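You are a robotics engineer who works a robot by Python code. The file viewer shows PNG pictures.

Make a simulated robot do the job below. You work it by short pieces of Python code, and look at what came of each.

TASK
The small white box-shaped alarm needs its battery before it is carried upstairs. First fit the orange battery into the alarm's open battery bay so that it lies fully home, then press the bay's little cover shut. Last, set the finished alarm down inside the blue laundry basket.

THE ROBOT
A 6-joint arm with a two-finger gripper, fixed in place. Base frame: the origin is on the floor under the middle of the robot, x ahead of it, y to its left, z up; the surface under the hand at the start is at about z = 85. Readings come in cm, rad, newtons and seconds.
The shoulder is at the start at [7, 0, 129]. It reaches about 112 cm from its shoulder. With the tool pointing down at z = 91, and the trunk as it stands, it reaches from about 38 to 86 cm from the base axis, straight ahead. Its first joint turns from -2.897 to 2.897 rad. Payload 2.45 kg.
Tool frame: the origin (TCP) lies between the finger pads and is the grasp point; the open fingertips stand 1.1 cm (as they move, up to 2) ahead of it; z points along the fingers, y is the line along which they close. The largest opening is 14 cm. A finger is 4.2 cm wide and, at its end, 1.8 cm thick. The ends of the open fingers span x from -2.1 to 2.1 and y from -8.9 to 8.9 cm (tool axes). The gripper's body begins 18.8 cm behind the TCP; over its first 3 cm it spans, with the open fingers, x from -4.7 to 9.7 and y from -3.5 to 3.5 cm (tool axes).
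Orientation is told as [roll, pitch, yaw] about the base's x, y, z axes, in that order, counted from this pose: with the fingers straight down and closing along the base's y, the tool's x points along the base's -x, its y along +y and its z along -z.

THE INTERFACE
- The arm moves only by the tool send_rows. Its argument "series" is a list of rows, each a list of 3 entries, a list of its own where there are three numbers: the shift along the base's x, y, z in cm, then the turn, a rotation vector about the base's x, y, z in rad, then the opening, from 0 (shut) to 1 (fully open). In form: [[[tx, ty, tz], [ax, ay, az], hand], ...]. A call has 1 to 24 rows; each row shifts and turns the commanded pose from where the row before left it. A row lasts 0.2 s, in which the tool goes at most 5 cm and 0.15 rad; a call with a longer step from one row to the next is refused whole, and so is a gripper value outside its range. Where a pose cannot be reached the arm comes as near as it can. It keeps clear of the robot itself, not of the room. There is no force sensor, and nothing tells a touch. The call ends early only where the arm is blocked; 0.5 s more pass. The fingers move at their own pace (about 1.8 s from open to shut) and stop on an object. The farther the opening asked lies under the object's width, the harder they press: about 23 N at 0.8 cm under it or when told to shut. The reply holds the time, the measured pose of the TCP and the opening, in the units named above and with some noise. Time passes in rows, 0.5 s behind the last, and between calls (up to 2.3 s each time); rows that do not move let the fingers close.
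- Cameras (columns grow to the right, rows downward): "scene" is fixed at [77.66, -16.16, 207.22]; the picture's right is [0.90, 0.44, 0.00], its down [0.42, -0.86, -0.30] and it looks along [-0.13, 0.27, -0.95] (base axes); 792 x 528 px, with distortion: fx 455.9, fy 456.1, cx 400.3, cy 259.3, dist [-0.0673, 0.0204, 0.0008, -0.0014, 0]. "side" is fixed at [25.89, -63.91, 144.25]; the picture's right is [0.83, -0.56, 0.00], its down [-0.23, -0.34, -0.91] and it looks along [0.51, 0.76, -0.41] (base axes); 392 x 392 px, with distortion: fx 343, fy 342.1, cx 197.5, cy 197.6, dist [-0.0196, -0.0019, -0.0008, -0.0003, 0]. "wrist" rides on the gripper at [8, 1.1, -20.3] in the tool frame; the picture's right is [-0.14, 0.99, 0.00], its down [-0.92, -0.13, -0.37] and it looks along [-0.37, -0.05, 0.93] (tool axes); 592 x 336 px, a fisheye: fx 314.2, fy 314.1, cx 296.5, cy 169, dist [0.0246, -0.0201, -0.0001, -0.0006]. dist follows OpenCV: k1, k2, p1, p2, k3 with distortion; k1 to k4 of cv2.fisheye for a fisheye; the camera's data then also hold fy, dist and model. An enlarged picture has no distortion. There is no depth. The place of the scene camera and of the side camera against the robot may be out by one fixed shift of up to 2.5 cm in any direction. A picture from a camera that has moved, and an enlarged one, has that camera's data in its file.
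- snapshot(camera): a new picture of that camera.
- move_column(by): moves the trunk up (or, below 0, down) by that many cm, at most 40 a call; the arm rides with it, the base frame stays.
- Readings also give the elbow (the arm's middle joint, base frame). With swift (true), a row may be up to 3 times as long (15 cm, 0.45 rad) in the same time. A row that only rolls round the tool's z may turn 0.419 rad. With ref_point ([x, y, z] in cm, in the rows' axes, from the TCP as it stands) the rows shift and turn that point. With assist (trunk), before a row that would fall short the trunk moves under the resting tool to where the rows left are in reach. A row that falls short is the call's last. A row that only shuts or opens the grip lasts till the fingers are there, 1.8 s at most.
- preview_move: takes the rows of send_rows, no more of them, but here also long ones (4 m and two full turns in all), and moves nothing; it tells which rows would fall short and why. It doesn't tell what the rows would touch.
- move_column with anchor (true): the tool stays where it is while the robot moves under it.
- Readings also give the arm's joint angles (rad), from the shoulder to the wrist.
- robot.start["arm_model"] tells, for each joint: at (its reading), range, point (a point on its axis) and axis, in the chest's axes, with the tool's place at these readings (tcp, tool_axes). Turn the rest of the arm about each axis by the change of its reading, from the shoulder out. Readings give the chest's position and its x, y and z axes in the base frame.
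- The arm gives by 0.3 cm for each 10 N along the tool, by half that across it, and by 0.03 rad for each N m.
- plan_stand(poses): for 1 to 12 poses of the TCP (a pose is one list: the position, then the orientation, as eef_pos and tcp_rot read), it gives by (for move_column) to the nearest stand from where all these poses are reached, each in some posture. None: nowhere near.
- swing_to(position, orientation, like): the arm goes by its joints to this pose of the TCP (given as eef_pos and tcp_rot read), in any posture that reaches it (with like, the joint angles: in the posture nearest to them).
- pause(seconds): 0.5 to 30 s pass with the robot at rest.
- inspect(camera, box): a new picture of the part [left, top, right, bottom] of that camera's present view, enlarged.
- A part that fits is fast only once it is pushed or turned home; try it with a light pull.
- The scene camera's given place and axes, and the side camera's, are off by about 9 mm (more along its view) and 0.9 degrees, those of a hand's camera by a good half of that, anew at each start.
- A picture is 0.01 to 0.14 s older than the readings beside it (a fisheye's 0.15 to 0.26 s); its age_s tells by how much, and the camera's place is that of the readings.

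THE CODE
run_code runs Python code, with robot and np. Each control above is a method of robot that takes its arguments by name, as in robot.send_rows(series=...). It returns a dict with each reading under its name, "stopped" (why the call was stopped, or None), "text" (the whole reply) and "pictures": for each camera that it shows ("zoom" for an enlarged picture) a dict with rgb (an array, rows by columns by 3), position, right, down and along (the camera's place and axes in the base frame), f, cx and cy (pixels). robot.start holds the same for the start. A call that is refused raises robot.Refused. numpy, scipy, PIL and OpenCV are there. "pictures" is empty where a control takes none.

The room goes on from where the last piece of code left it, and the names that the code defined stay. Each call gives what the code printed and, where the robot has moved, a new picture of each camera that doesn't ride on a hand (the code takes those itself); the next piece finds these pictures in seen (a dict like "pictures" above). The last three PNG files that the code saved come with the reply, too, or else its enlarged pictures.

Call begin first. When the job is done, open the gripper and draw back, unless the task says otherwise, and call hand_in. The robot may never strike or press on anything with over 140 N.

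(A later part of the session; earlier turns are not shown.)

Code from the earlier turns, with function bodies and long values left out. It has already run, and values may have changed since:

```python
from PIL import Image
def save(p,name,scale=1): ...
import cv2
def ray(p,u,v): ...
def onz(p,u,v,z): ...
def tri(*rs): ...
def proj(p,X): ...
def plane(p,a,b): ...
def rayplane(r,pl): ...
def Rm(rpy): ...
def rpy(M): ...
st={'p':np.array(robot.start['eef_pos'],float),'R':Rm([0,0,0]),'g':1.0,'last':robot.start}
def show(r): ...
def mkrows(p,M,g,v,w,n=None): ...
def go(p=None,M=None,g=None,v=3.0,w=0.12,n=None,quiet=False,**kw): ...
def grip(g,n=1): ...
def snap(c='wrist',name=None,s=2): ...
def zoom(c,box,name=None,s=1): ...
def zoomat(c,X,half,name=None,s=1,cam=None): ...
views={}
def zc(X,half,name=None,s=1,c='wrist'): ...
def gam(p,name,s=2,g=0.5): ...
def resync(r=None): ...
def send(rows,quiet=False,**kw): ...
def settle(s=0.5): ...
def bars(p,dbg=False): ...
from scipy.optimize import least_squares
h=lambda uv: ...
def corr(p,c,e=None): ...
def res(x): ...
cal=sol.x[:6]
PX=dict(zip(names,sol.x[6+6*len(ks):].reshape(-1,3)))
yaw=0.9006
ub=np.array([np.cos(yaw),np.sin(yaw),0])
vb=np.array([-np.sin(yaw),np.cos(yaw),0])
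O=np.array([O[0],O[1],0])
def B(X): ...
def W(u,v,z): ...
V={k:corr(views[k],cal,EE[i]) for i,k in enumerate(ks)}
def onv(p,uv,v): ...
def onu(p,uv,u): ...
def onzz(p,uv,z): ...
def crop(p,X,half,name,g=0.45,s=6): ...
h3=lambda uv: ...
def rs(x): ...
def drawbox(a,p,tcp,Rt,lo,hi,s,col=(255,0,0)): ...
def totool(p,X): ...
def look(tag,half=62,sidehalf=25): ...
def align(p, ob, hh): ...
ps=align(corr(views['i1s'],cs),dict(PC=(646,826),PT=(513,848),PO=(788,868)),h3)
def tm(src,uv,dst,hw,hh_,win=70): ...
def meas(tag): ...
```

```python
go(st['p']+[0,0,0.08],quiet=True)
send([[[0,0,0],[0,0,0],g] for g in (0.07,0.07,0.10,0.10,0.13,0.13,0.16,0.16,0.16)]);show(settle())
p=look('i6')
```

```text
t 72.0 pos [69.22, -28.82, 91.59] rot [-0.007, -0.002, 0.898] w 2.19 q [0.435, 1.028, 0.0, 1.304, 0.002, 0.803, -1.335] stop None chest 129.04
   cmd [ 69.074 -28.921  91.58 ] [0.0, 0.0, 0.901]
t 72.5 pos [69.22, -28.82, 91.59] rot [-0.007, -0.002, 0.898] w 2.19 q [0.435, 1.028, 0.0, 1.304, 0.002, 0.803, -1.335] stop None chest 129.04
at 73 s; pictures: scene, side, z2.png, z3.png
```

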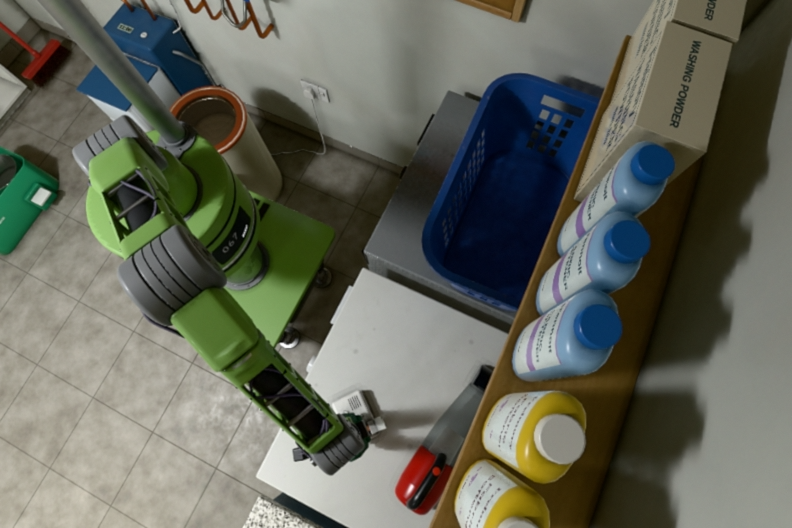

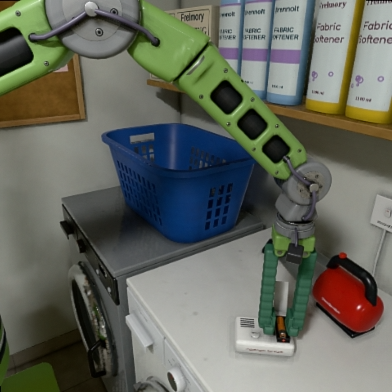

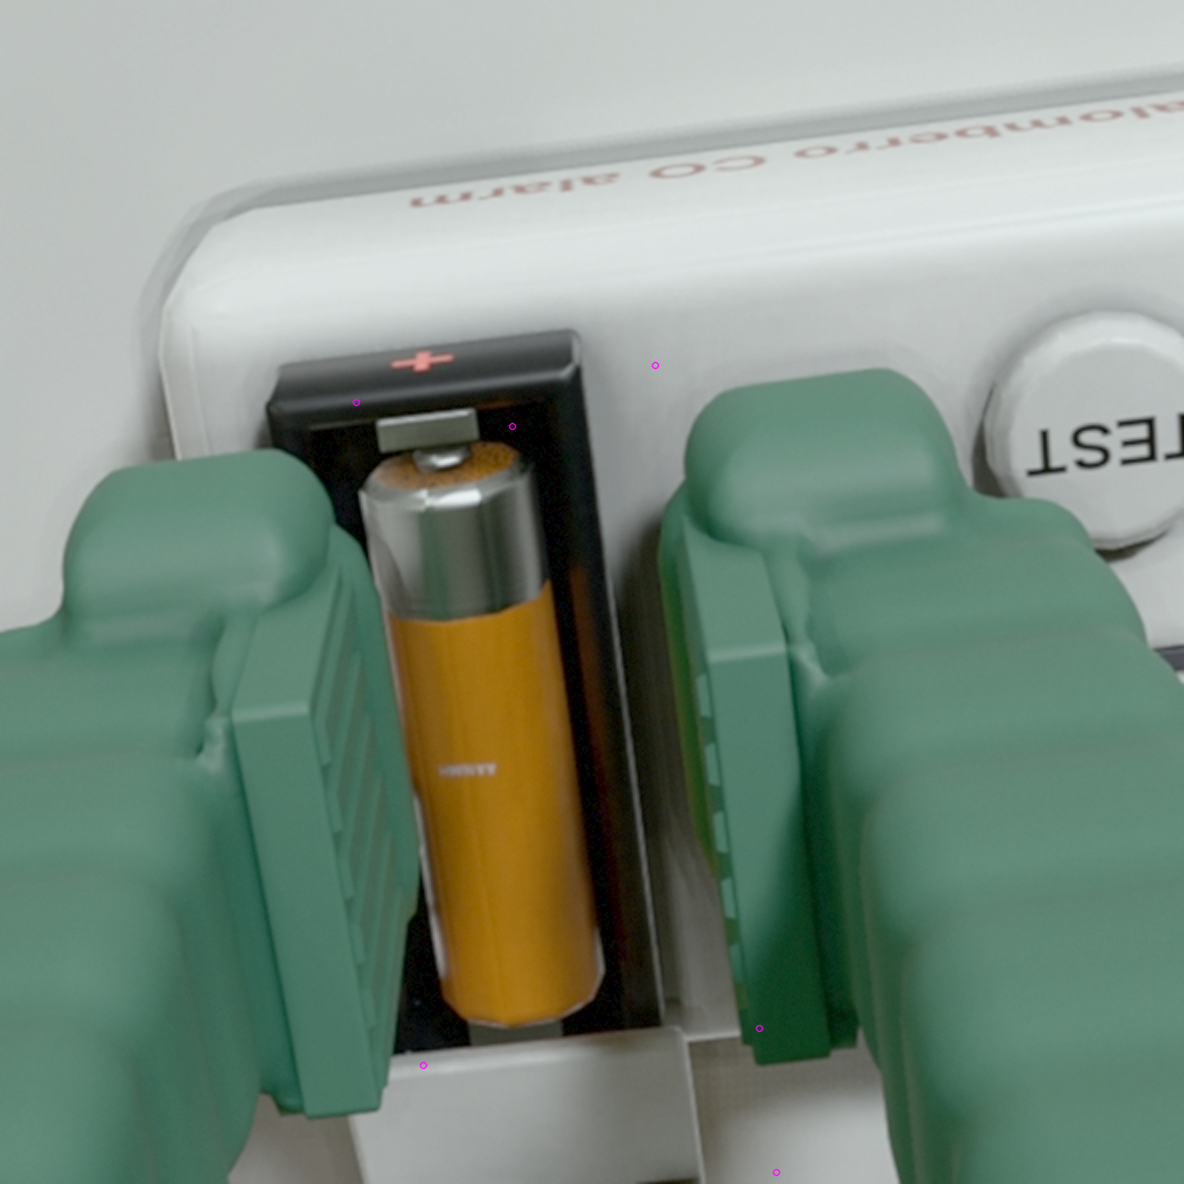

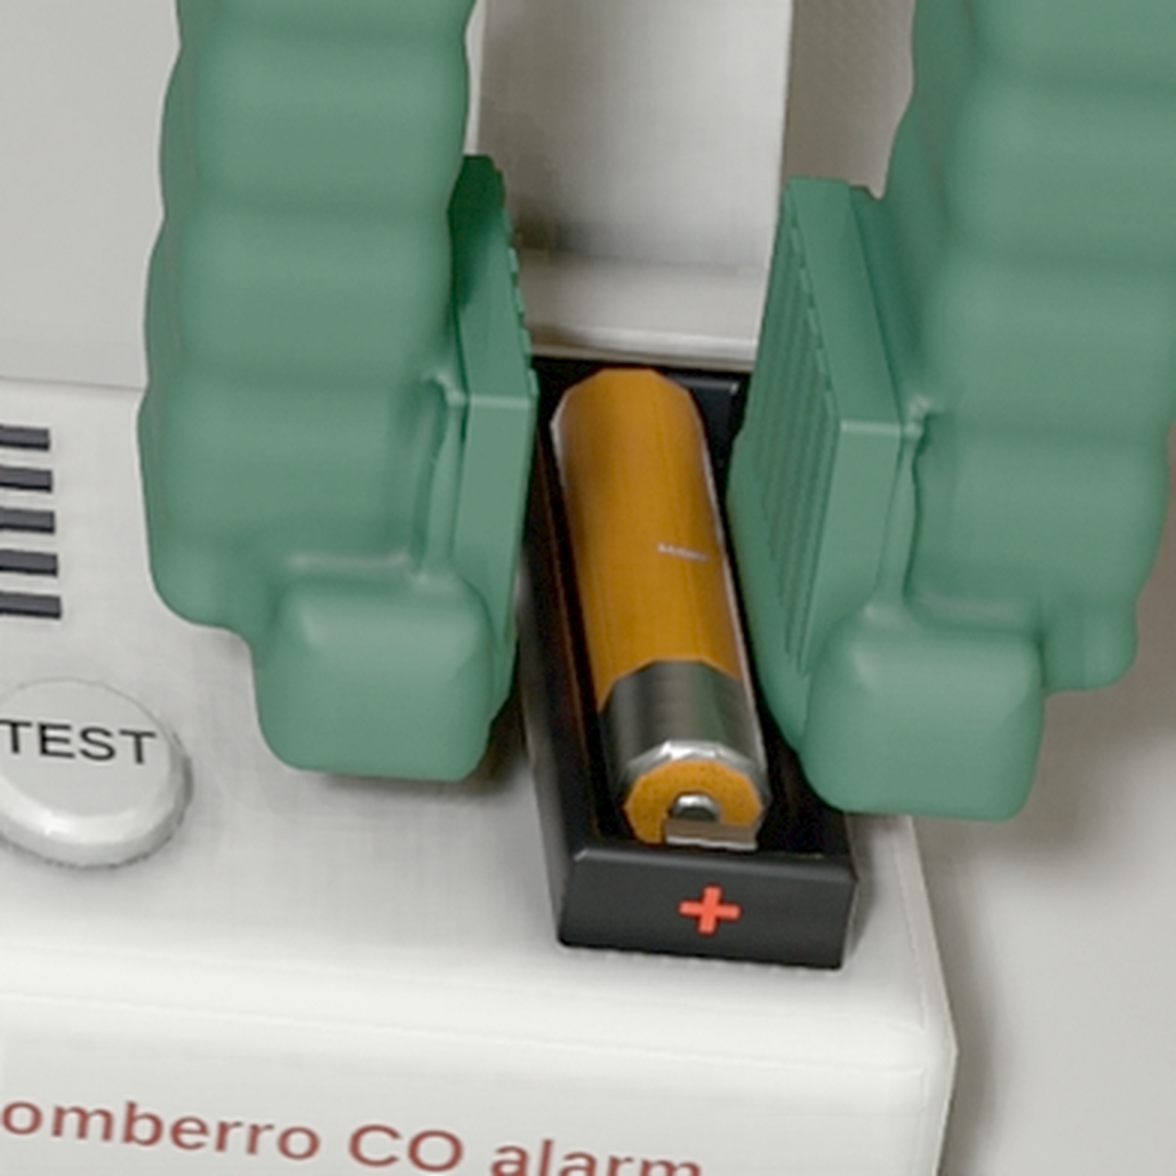

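```python
go(st['p']+[0,0,1.5],v=0.3,quiet=True)
go(st['p']+[0,0,3]-vb*0.6,v=1,quiet=True);grip(0.4);show(settle())
views['j1']=zc(W(3,0,89.3),55);gam(views['j1'],'z2.png',g=0.6)
views['j1s']=zoom('side',[252,300,304,352]);gam(views['j1s'],'z3.png',s=3,g=0.6)
```

```text
t 76.0 pos [69.69, -29.12, 95.9] rot [-0.006, -0.003, 0.898] w 5.6 q [0.436, 0.972, 0.0, 1.285, 0.002, 0.88, -1.335] stop None chest 129.04
   cmd [ 69.544 -29.294  96.08 ] [0.0, 0.0, 0.901]
t 76.5 pos [69.69, -29.12, 95.9] rot [-0.006, -0.003, 0.898] w 5.6 q [0.436, 0.972, 0.0, 1.285, 0.002, 0.88, -1.335] stop None chest 129.04
at 77 s; pictures: scene, side, z2.png, z3.png
```

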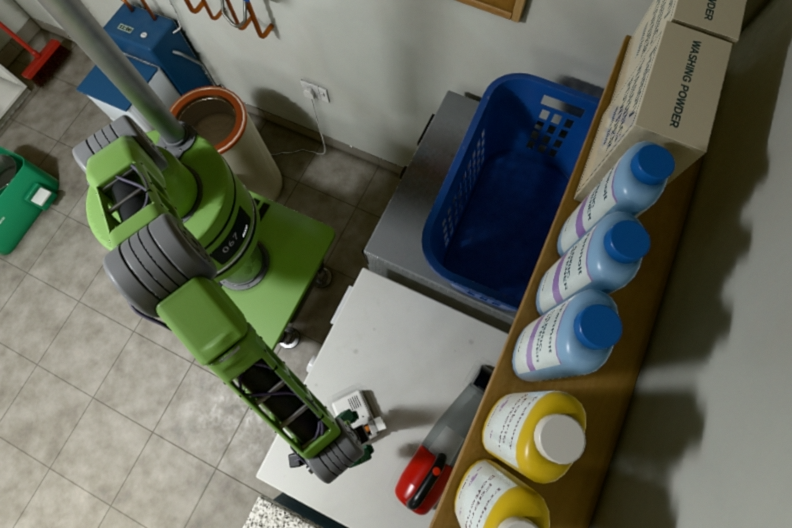

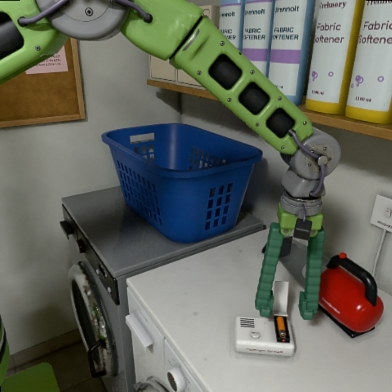

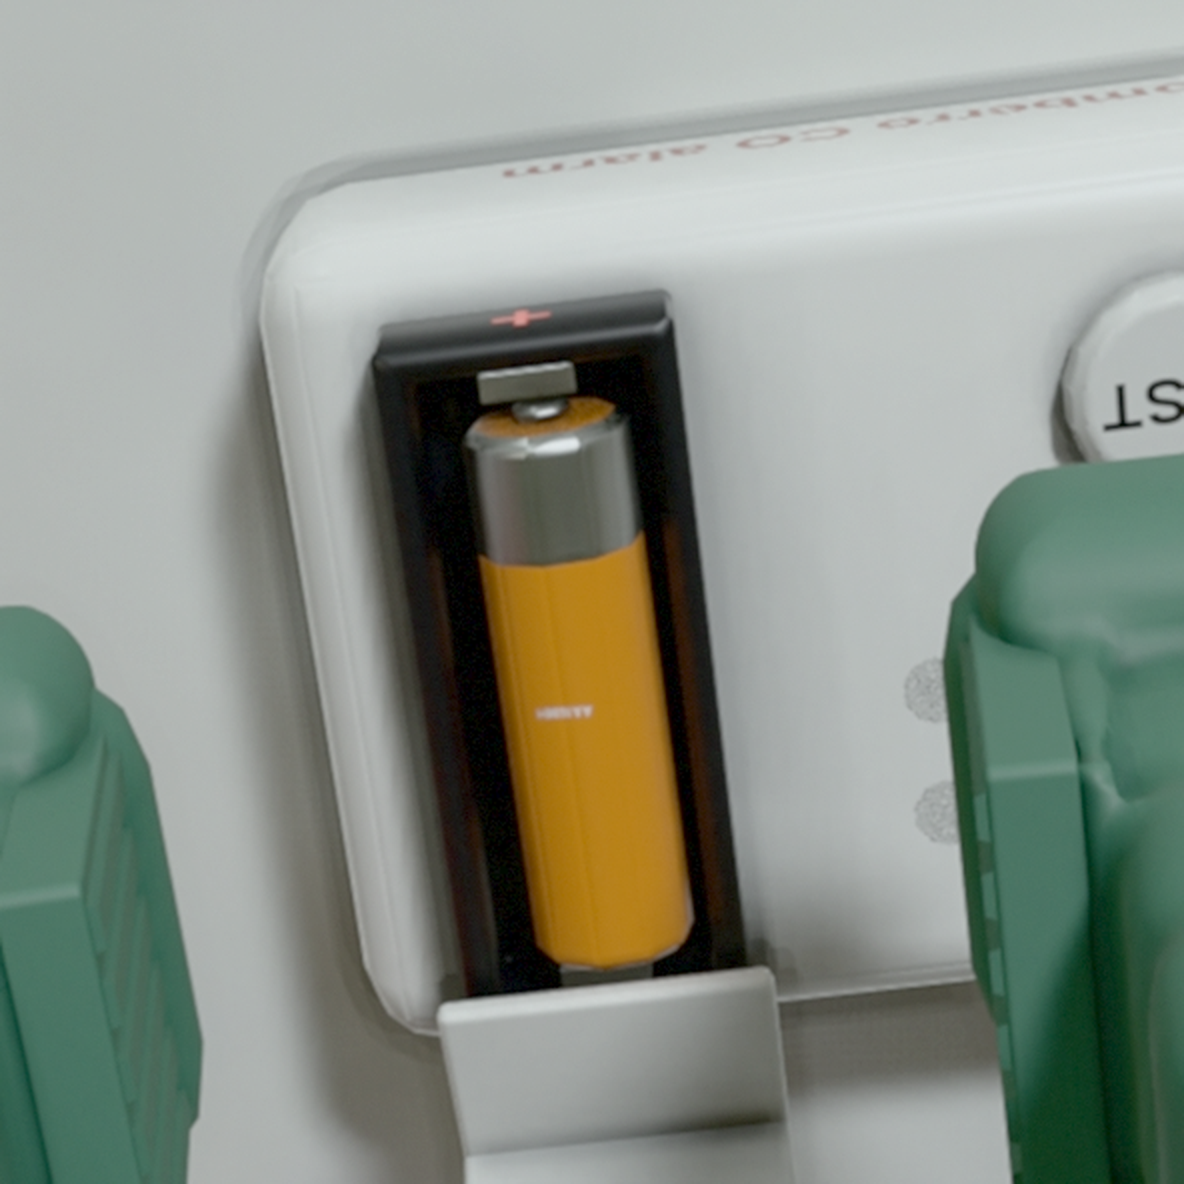

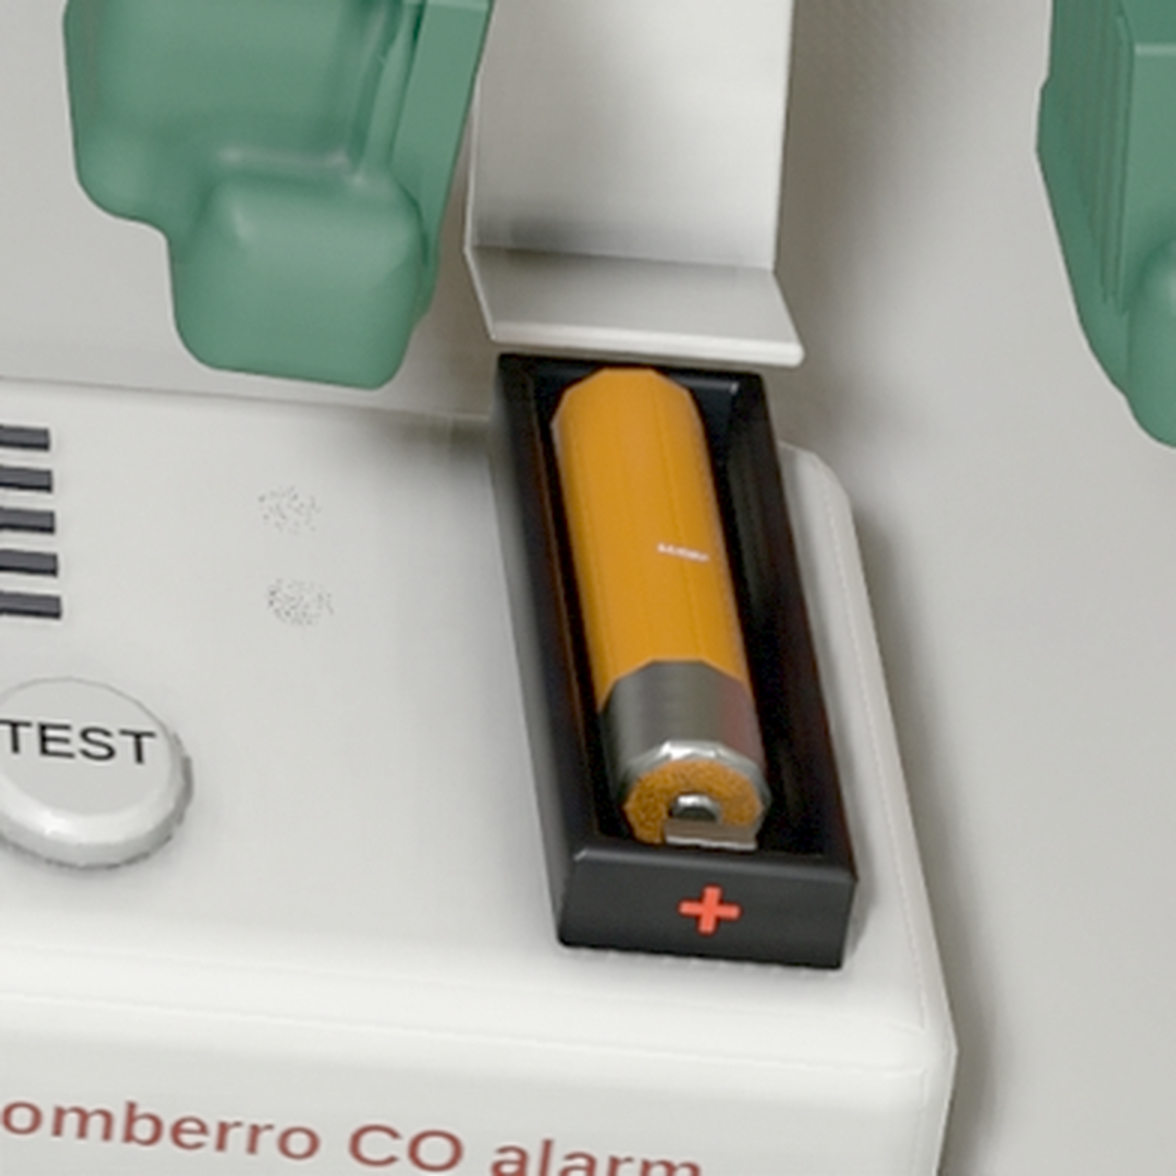

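```python
PB={n:B(PX[n]) for n in PX}
pss=dict(ps)
def fitalarm(items):
    def f(x):
        u_=np.array([np.cos(x[2]),np.sin(x[2]),0]);v_=np.array([-u_[1],u_[0],0]);o=[]
        for p,ob,hh in items:
            P=[np.array([x[0],x[1],0])+PB[n][0]*u_+PB[n][1]*v_+[0,0,PB[n][2]] for n in ob]
            o.append((proj(p,P)-np.array([hh(v) for v in ob.values()])).ravel())
        return np.concatenate(o)
    s=least_squares(f,[O[0],O[1],yaw]);print('alarm',s.x,'res',s.fun);return s.x
def setalarm(x):
    global O,yaw,ub,vb,PX
    O=np.array([x[0],x[1],0]);yaw=x[2];ub=np.array([np.cos(yaw),np.sin(yaw),0]);vb=np.array([-ub[1],ub[0],0]);PX={n:W(*PB[n]) for n in PB}
x=fitalarm([(pss,dict(PC=(710,833),PT=(577,855),PO=(852,875),G1b=(50,437),G5b=(61,605),FT=(494,337),FO=(802,353)),h3)])
setalarm(x)
pw=align(corr(views['j1'],cal),dict(PC=(527,383),PT=(668,322),PO=(378,360),FT=(767,973),FO=(443,1010)),h)
X,e=tri(ray(pw,*h((564,713))),ray(pss,*h3((683,552))));print('text',B(X),e)
X,e=tri(ray(pw,*h((540,405))),ray(pss,*h3((694,815))));print('nub',B(X),e)
X,e=tri(ray(pw,*h((612,967))),ray(pss,*h3((628,369))));print('minus top',B(X),e)
```

```text
alarm [ 68.089 -31.262   0.897] res [-0.066 -0.012  0.209 -0.711  0.658  0.531 -1.145  0.387 -0.874  0.069
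  0.981 -1.729  0.172  1.276]
shift [-0.103 -0.007] res [ 0.831 -0.251 -0.586  0.498  0.268 -0.641  0.328  0.077 -0.865  0.333]
text [ 3.147 -0.033 89.996] [0.009698674665031189, 0.009698674665049367]
nub [ 0.583  0.097 89.296] [0.021457589138946048, 0.021457589138956366]
minus top [ 5.668  0.123 89.852] [0.05238124604206605, 0.05238124604204164]
at 77 s; pictures: none, as the robot has not moved
```

```python
grip(0.0)
go(W(2.85,0.12,93.0),[0,0,yaw],v=0.7,quiet=True)
def sidez(tag):
    views[tag]=zoom('side',[252,300,304,352]);uv,s=tm(views['j1s'],h3((694,800)),views[tag],20,12,25);u2,s2_=tm(views['j1s'],h3((710,910)),views[tag],18,12,25)
    return uv-h3((694,800)),s,u2-h3((710,910))
for z in (92.5,92.2,91.9,91.6):
    r=go([st['p'][0],st['p'][1],z],v=0.15,quiet=True);print(z,B(r['eef_pos']),r['tcp_rot'],r['width'],sidez('k'))
p=look('k1')
```

```text
t 77.9 pos [69.69, -29.12, 95.89] rot [-0.006, -0.003, 0.898] w 0.0 q [0.436, 0.972, 0.0, 1.285, 0.002, 0.88, -1.335] stop None chest 129.04
   cmd [ 69.544 -29.294  96.08 ] [0.0, 0.0, 0.901]
92.5 [ 3.224  0.053 92.47 ] [-0.006, -0.003, 0.898] 0.0 (array([-0.008, -0.031]), 0.9971274733543396, array([0.003, 0.012]))
92.2 [ 3.184  0.136 92.06 ] [-0.006, -0.003, 0.898] 0.0 (array([ 0.007, -0.026]), 0.996284544467926, array([0.004, 0.013]))
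91.9 [ 3.032  0.181 91.75 ] [-0.006, -0.003, 0.898] 0.0 (array([-1.956,  0.254]), 0.927497148513794, array([0.008, 0.027]))
91.6 [ 3.026  0.189 91.71 ] [-0.007, -0.004, 0.9] 0.0 (array([-2.469,  0.342]), 0.9084603786468506, array([0.079, 0.059]))
at 83 s; pictures: scene, side, z2.png, z3.png
```

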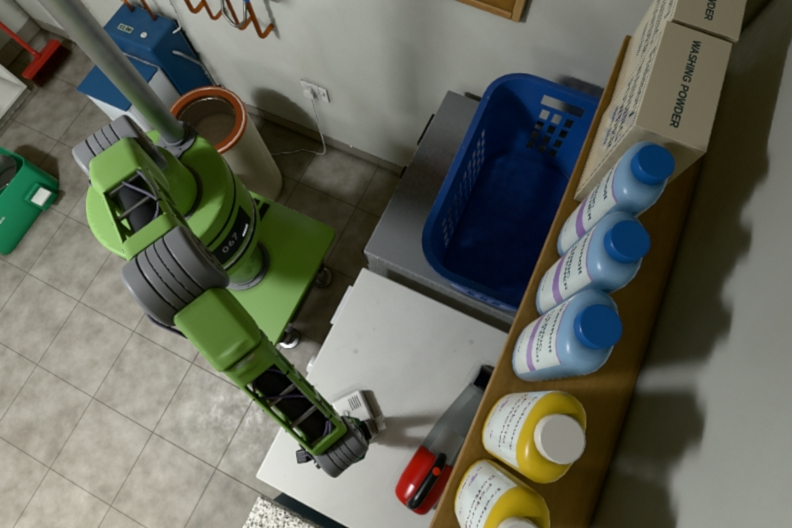

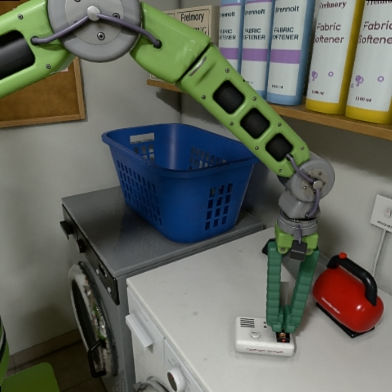

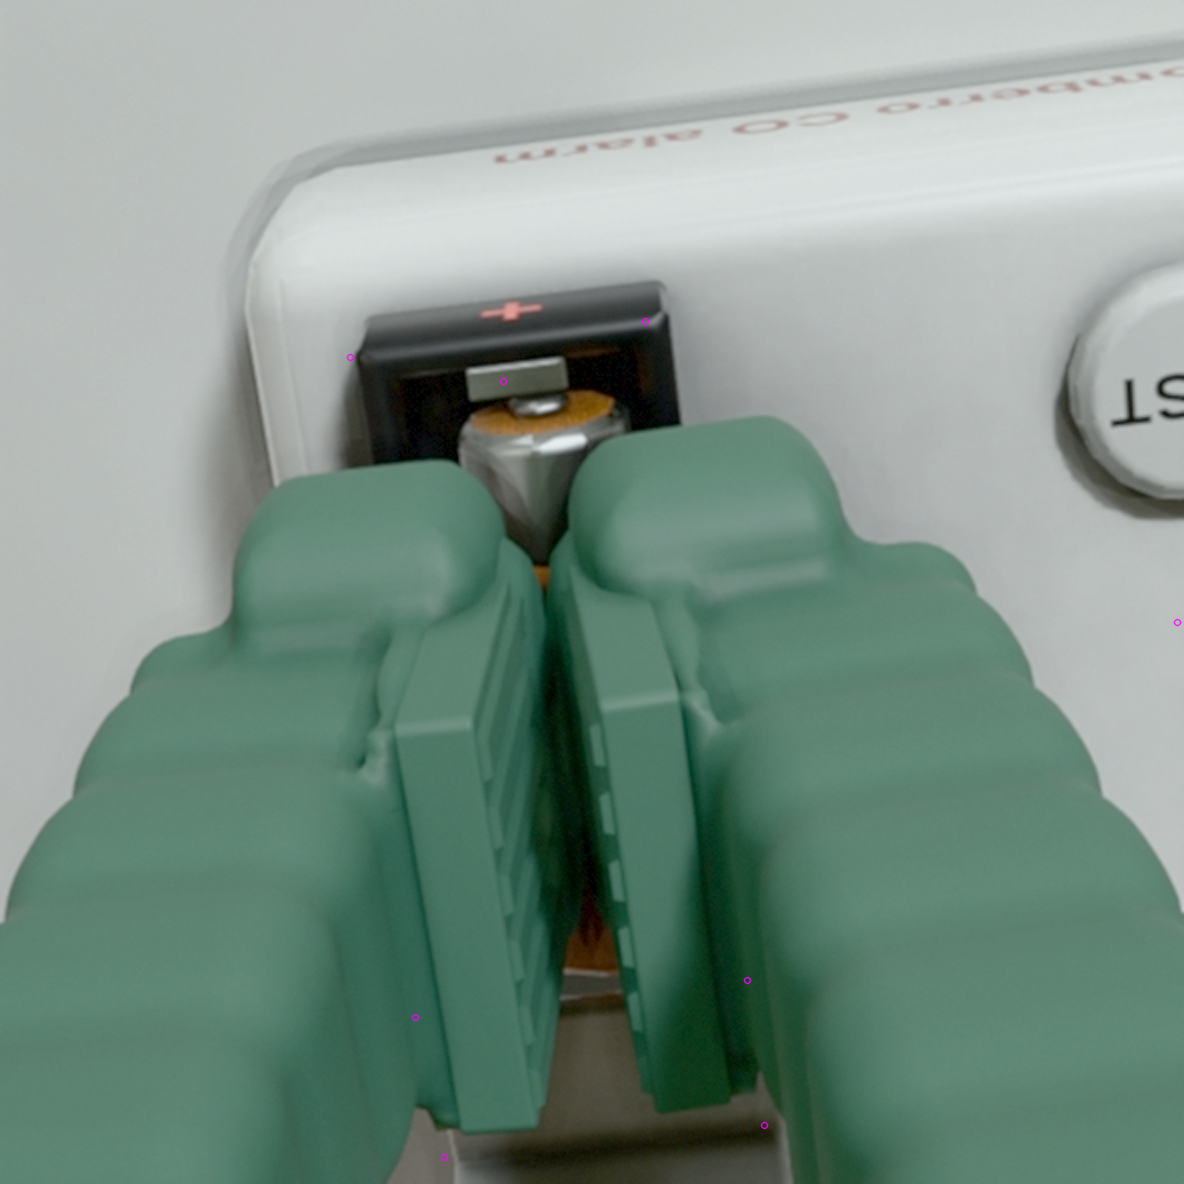

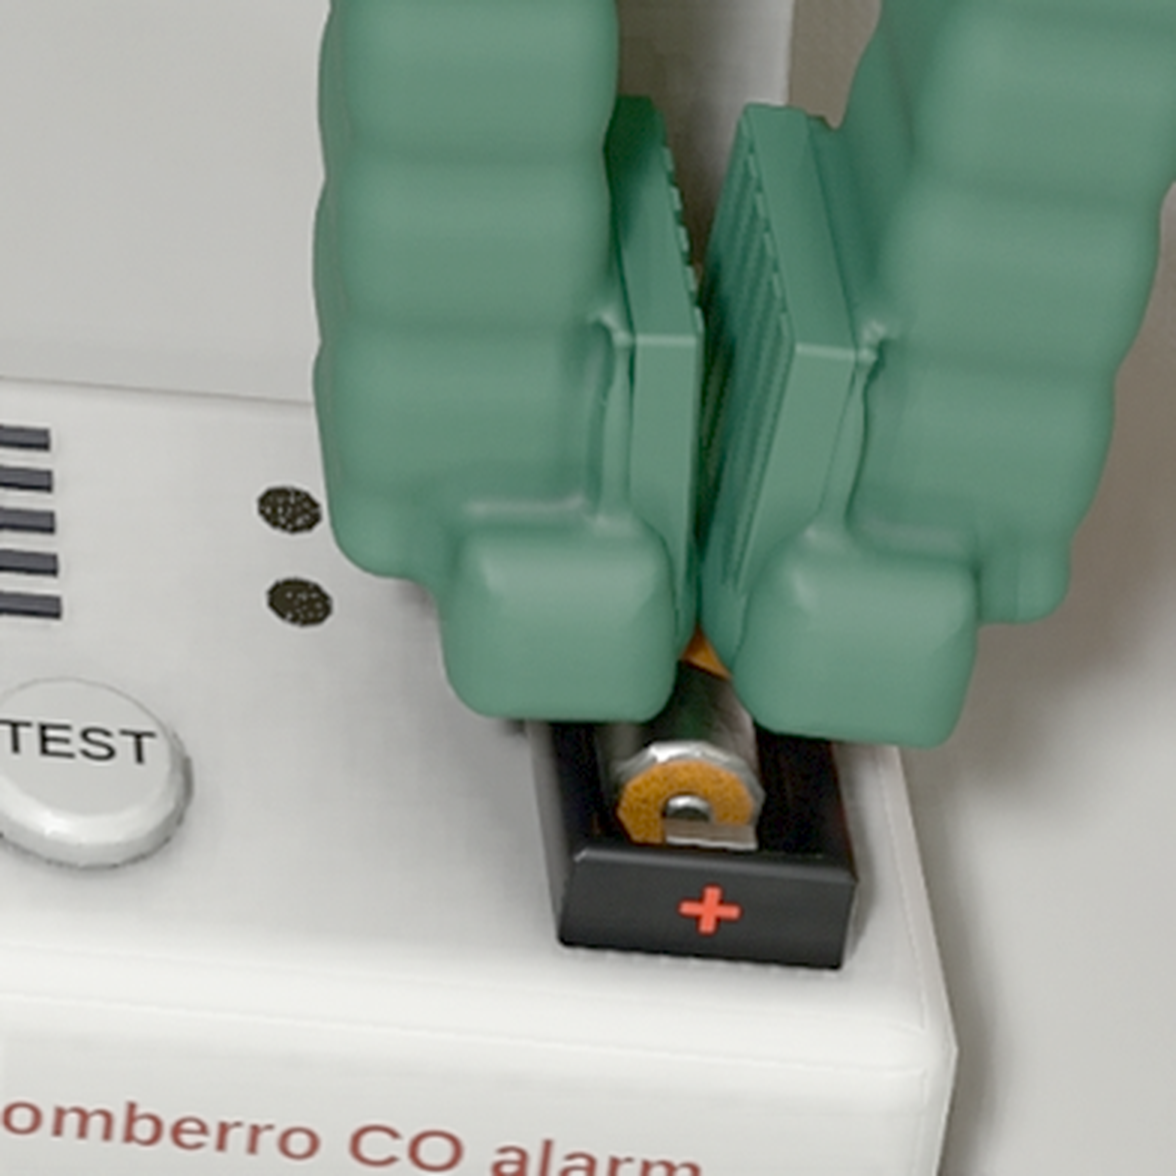

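```python
for z in (91.3,91.0):
    r=go([st['p'][0],st['p'][1],z],v=0.15,quiet=True);print(z,B(r['eef_pos']),r['tcp_rot'],r['width'],sidez('k'))
p=look('k2')
```

```text
91.3 [ 3.001  0.028 91.73 ] [-0.007, -0.004, 0.9] 0.0 (array([2.822, 0.786]), 0.9104195237159729, array([8.062, 0.641]))
t 83.8 pos [69.94, -28.9, 91.71] rot [-0.007, -0.004, 0.9] w 0.0 q [0.429, 1.044, 0.0, 1.262, 0.002, 0.829, -1.33] stop None chest 128.96
   cmd [ 69.774 -28.96   91.   ] [0.0, 0.0, 0.897]
91.0 [ 3.001  0.028 91.71 ] [-0.007, -0.004, 0.9] 0.0 (array([3.194, 0.942]), 0.9072459936141968, array([8.187, 0.674]))
at 84 s; pictures: scene, side, z2.png, z3.png
```

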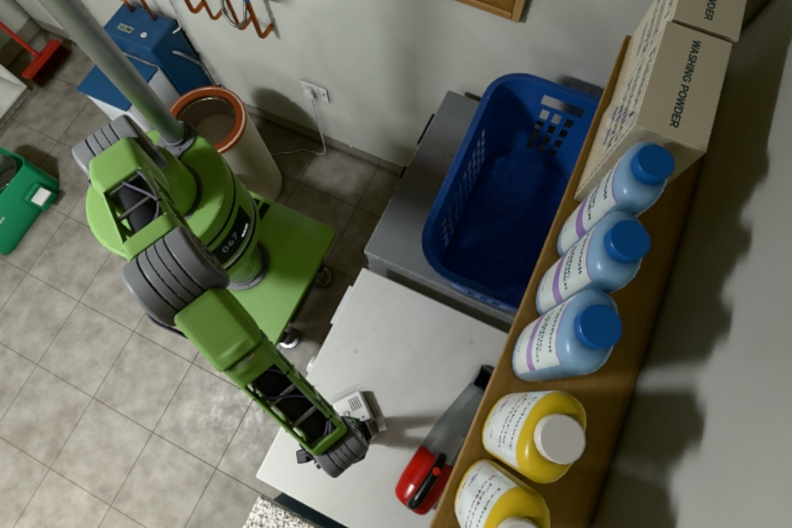

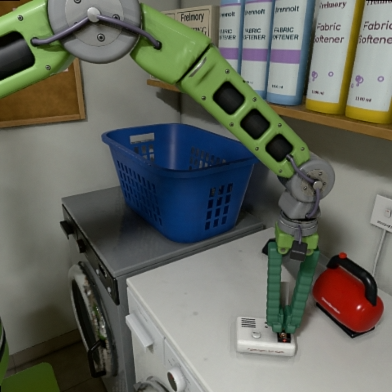

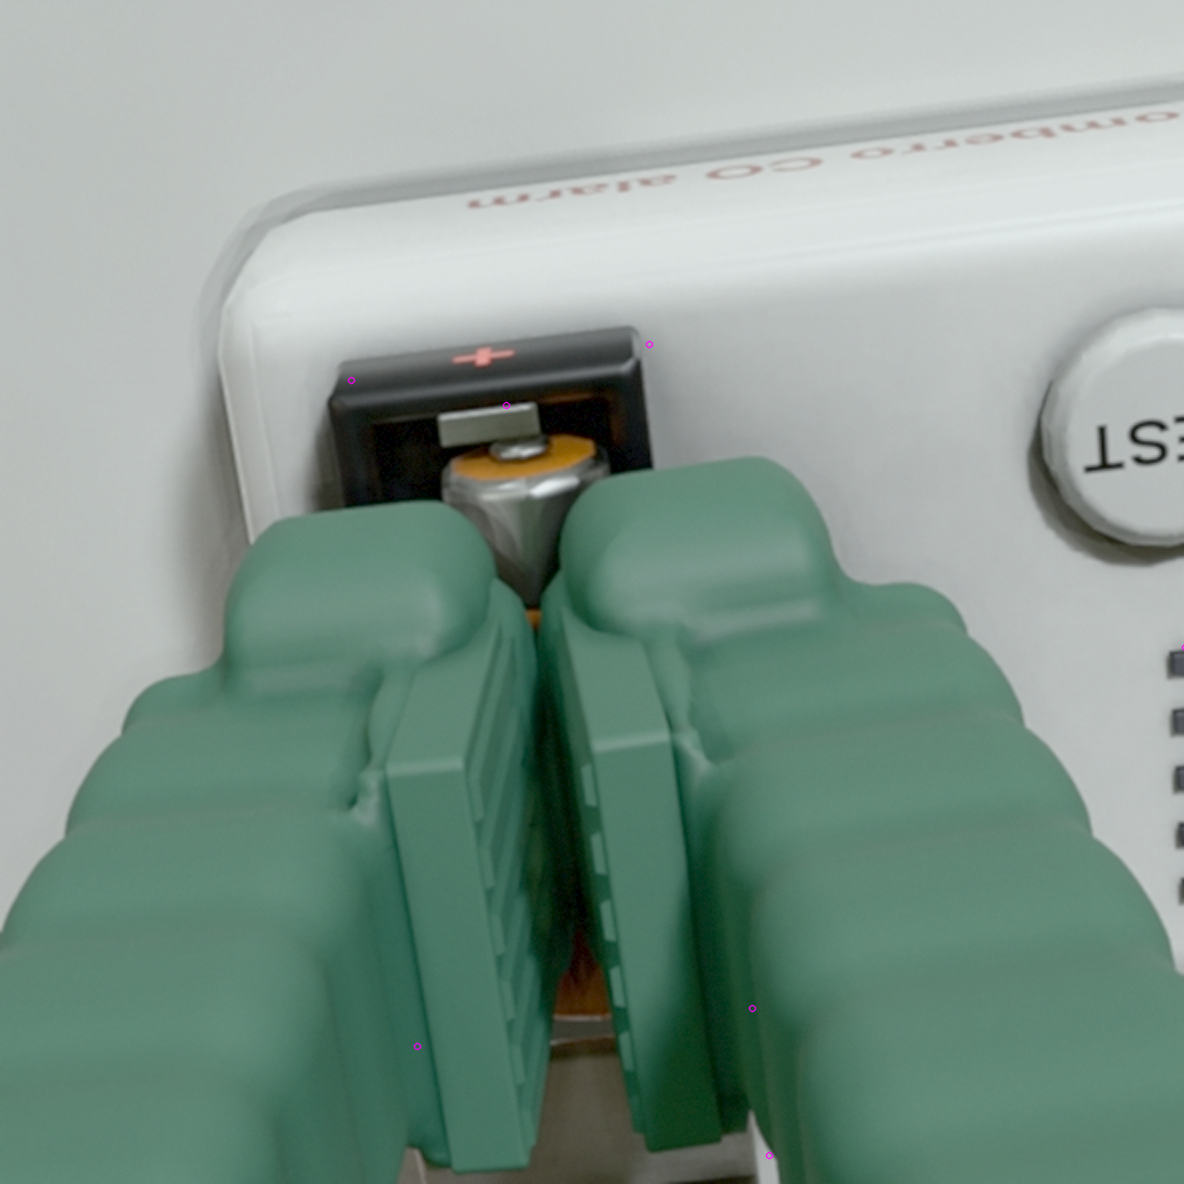

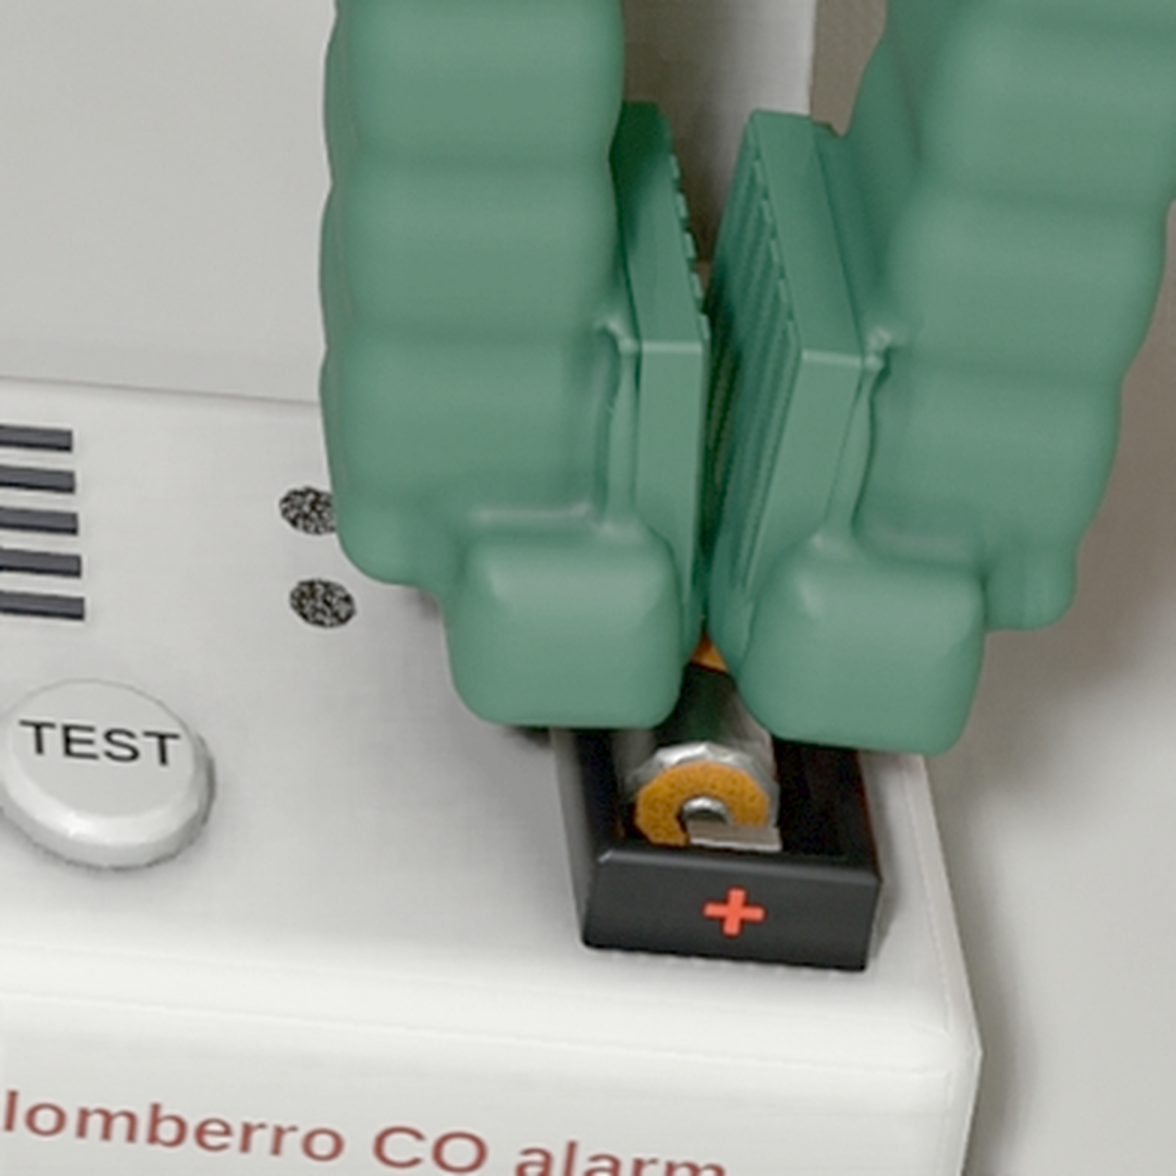

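```python
go(st['p']+[0,0,2],v=0.3,quiet=True);go(st['p']+[0,0,3],v=1,quiet=True)
O0=np.array([67.643,-30.888,0]);y0=0.9006;u0=np.array([np.cos(y0),np.sin(y0),0]);v0=np.array([-u0[1],u0[0],0])
B0=lambda X:np.array([(X-O0)@u0,(X-O0)@v0,X[2]])
def W0(u,v,z): return O0+u*u0+v*v0+np.array([0,0,z])
# rectify views on candidate floor planes
rows=[]
for z in (88.25,88.6):
    row=[]
    for k in 'acfg':
        uu,vv=np.meshgrid(np.arange(-0.3,6.5,0.0125),np.arange(-1.5,1.5,0.0125),indexing='ij')
        P=O0+uu[...,None]*u0+vv[...,None]*v0+[0,0,z]
        q=proj(V[k],P.reshape(-1,3)).reshape(uu.shape+(2,)).astype(np.float32)
        a=cv2.remap(cv2.GaussianBlur(np.asarray(V[k]['rgb']).astype(np.uint8),(0,0),0.8),q[...,0],q[...,1],cv2.INTER_CUBIC)
        a=np.clip((a/70.)**0.7*255,0,255).astype(np.uint8)
        for t in range(0,a.shape[0],80): a[t,::4]=(255,0,0)
        a[::4,120]=(255,0,0)
        row.append(a)
    rows.append(np.hstack(row))
Image.fromarray(np.vstack(rows)).save('z1.png')
```

```text
at 86 s; pictures: scene, side, z1.png
```

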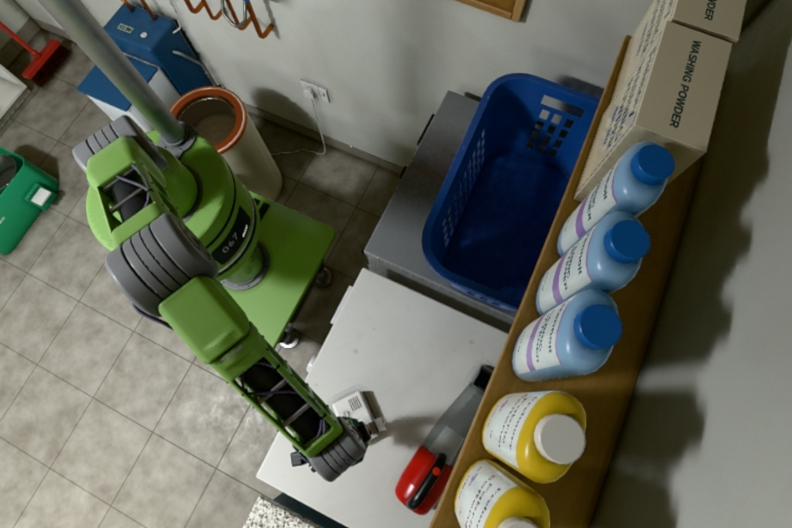

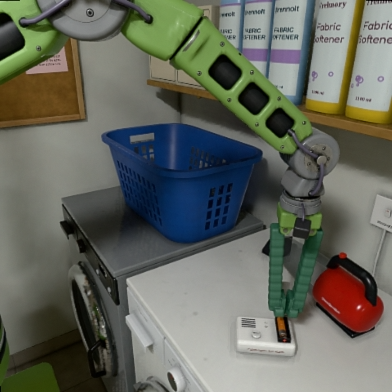

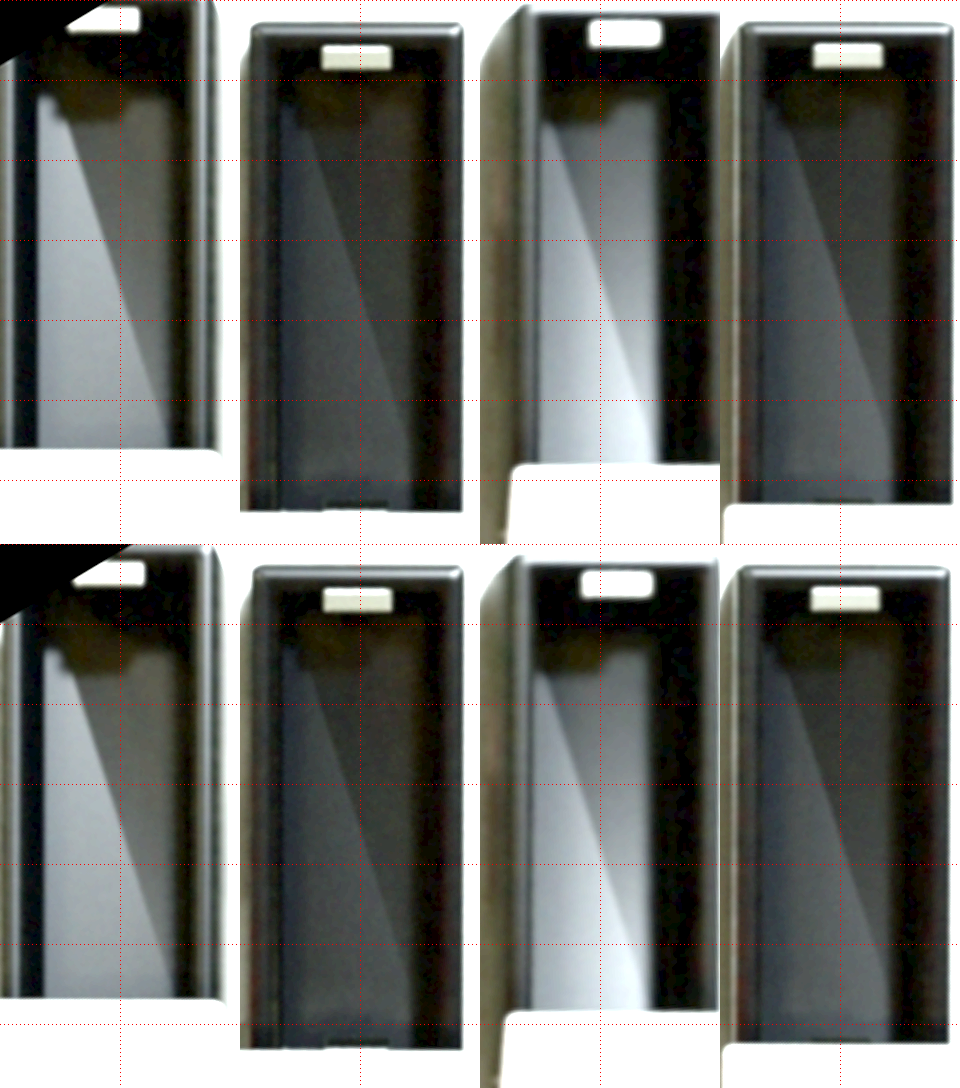

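```python
go(st['p']+[0,0,5],quiet=True);grip(0.8)
go(W(3,8,101),[0,0,yaw-np.pi/2],quiet=True)
go(W(3,15,94),[0,-0.2,yaw-np.pi/2],v=2,quiet=True);show(settle())
views['m1']=zc(W(3.2,0,89.3),45);gam(views['m1'],'z1.png',g=0.55)
views['m1s']=zoom('side',[252,300,304,352]);gam(views['m1s'],'z3.png',s=3,g=0.6)
views['m1c']=zoom('scene',[335,405,395,450]);gam(views['m1c'],'z2.png',s=1.5,g=0.6)
```

```text
t 89.0 pos [69.85, -28.86, 100.96] rot [-0.007, -0.004, 0.9] w 11.19 q [0.429, 0.904, 0.0, 1.274, 0.002, 0.956, -1.33] stop None chest 128.98
   cmd [ 69.774 -28.96  101.   ] [0.0, 0.0, 0.897]
t 94.4 pos [58.44, -19.36, 93.85] rot [-0.003, -0.202, -0.676] w 11.19 q [0.318, 0.689, 0.0, 2.028, -0.304, 0.248, 0.648] stop None chest 128.98
at 94 s; pictures: scene, side, z1.png, z3.png, z2.png
```

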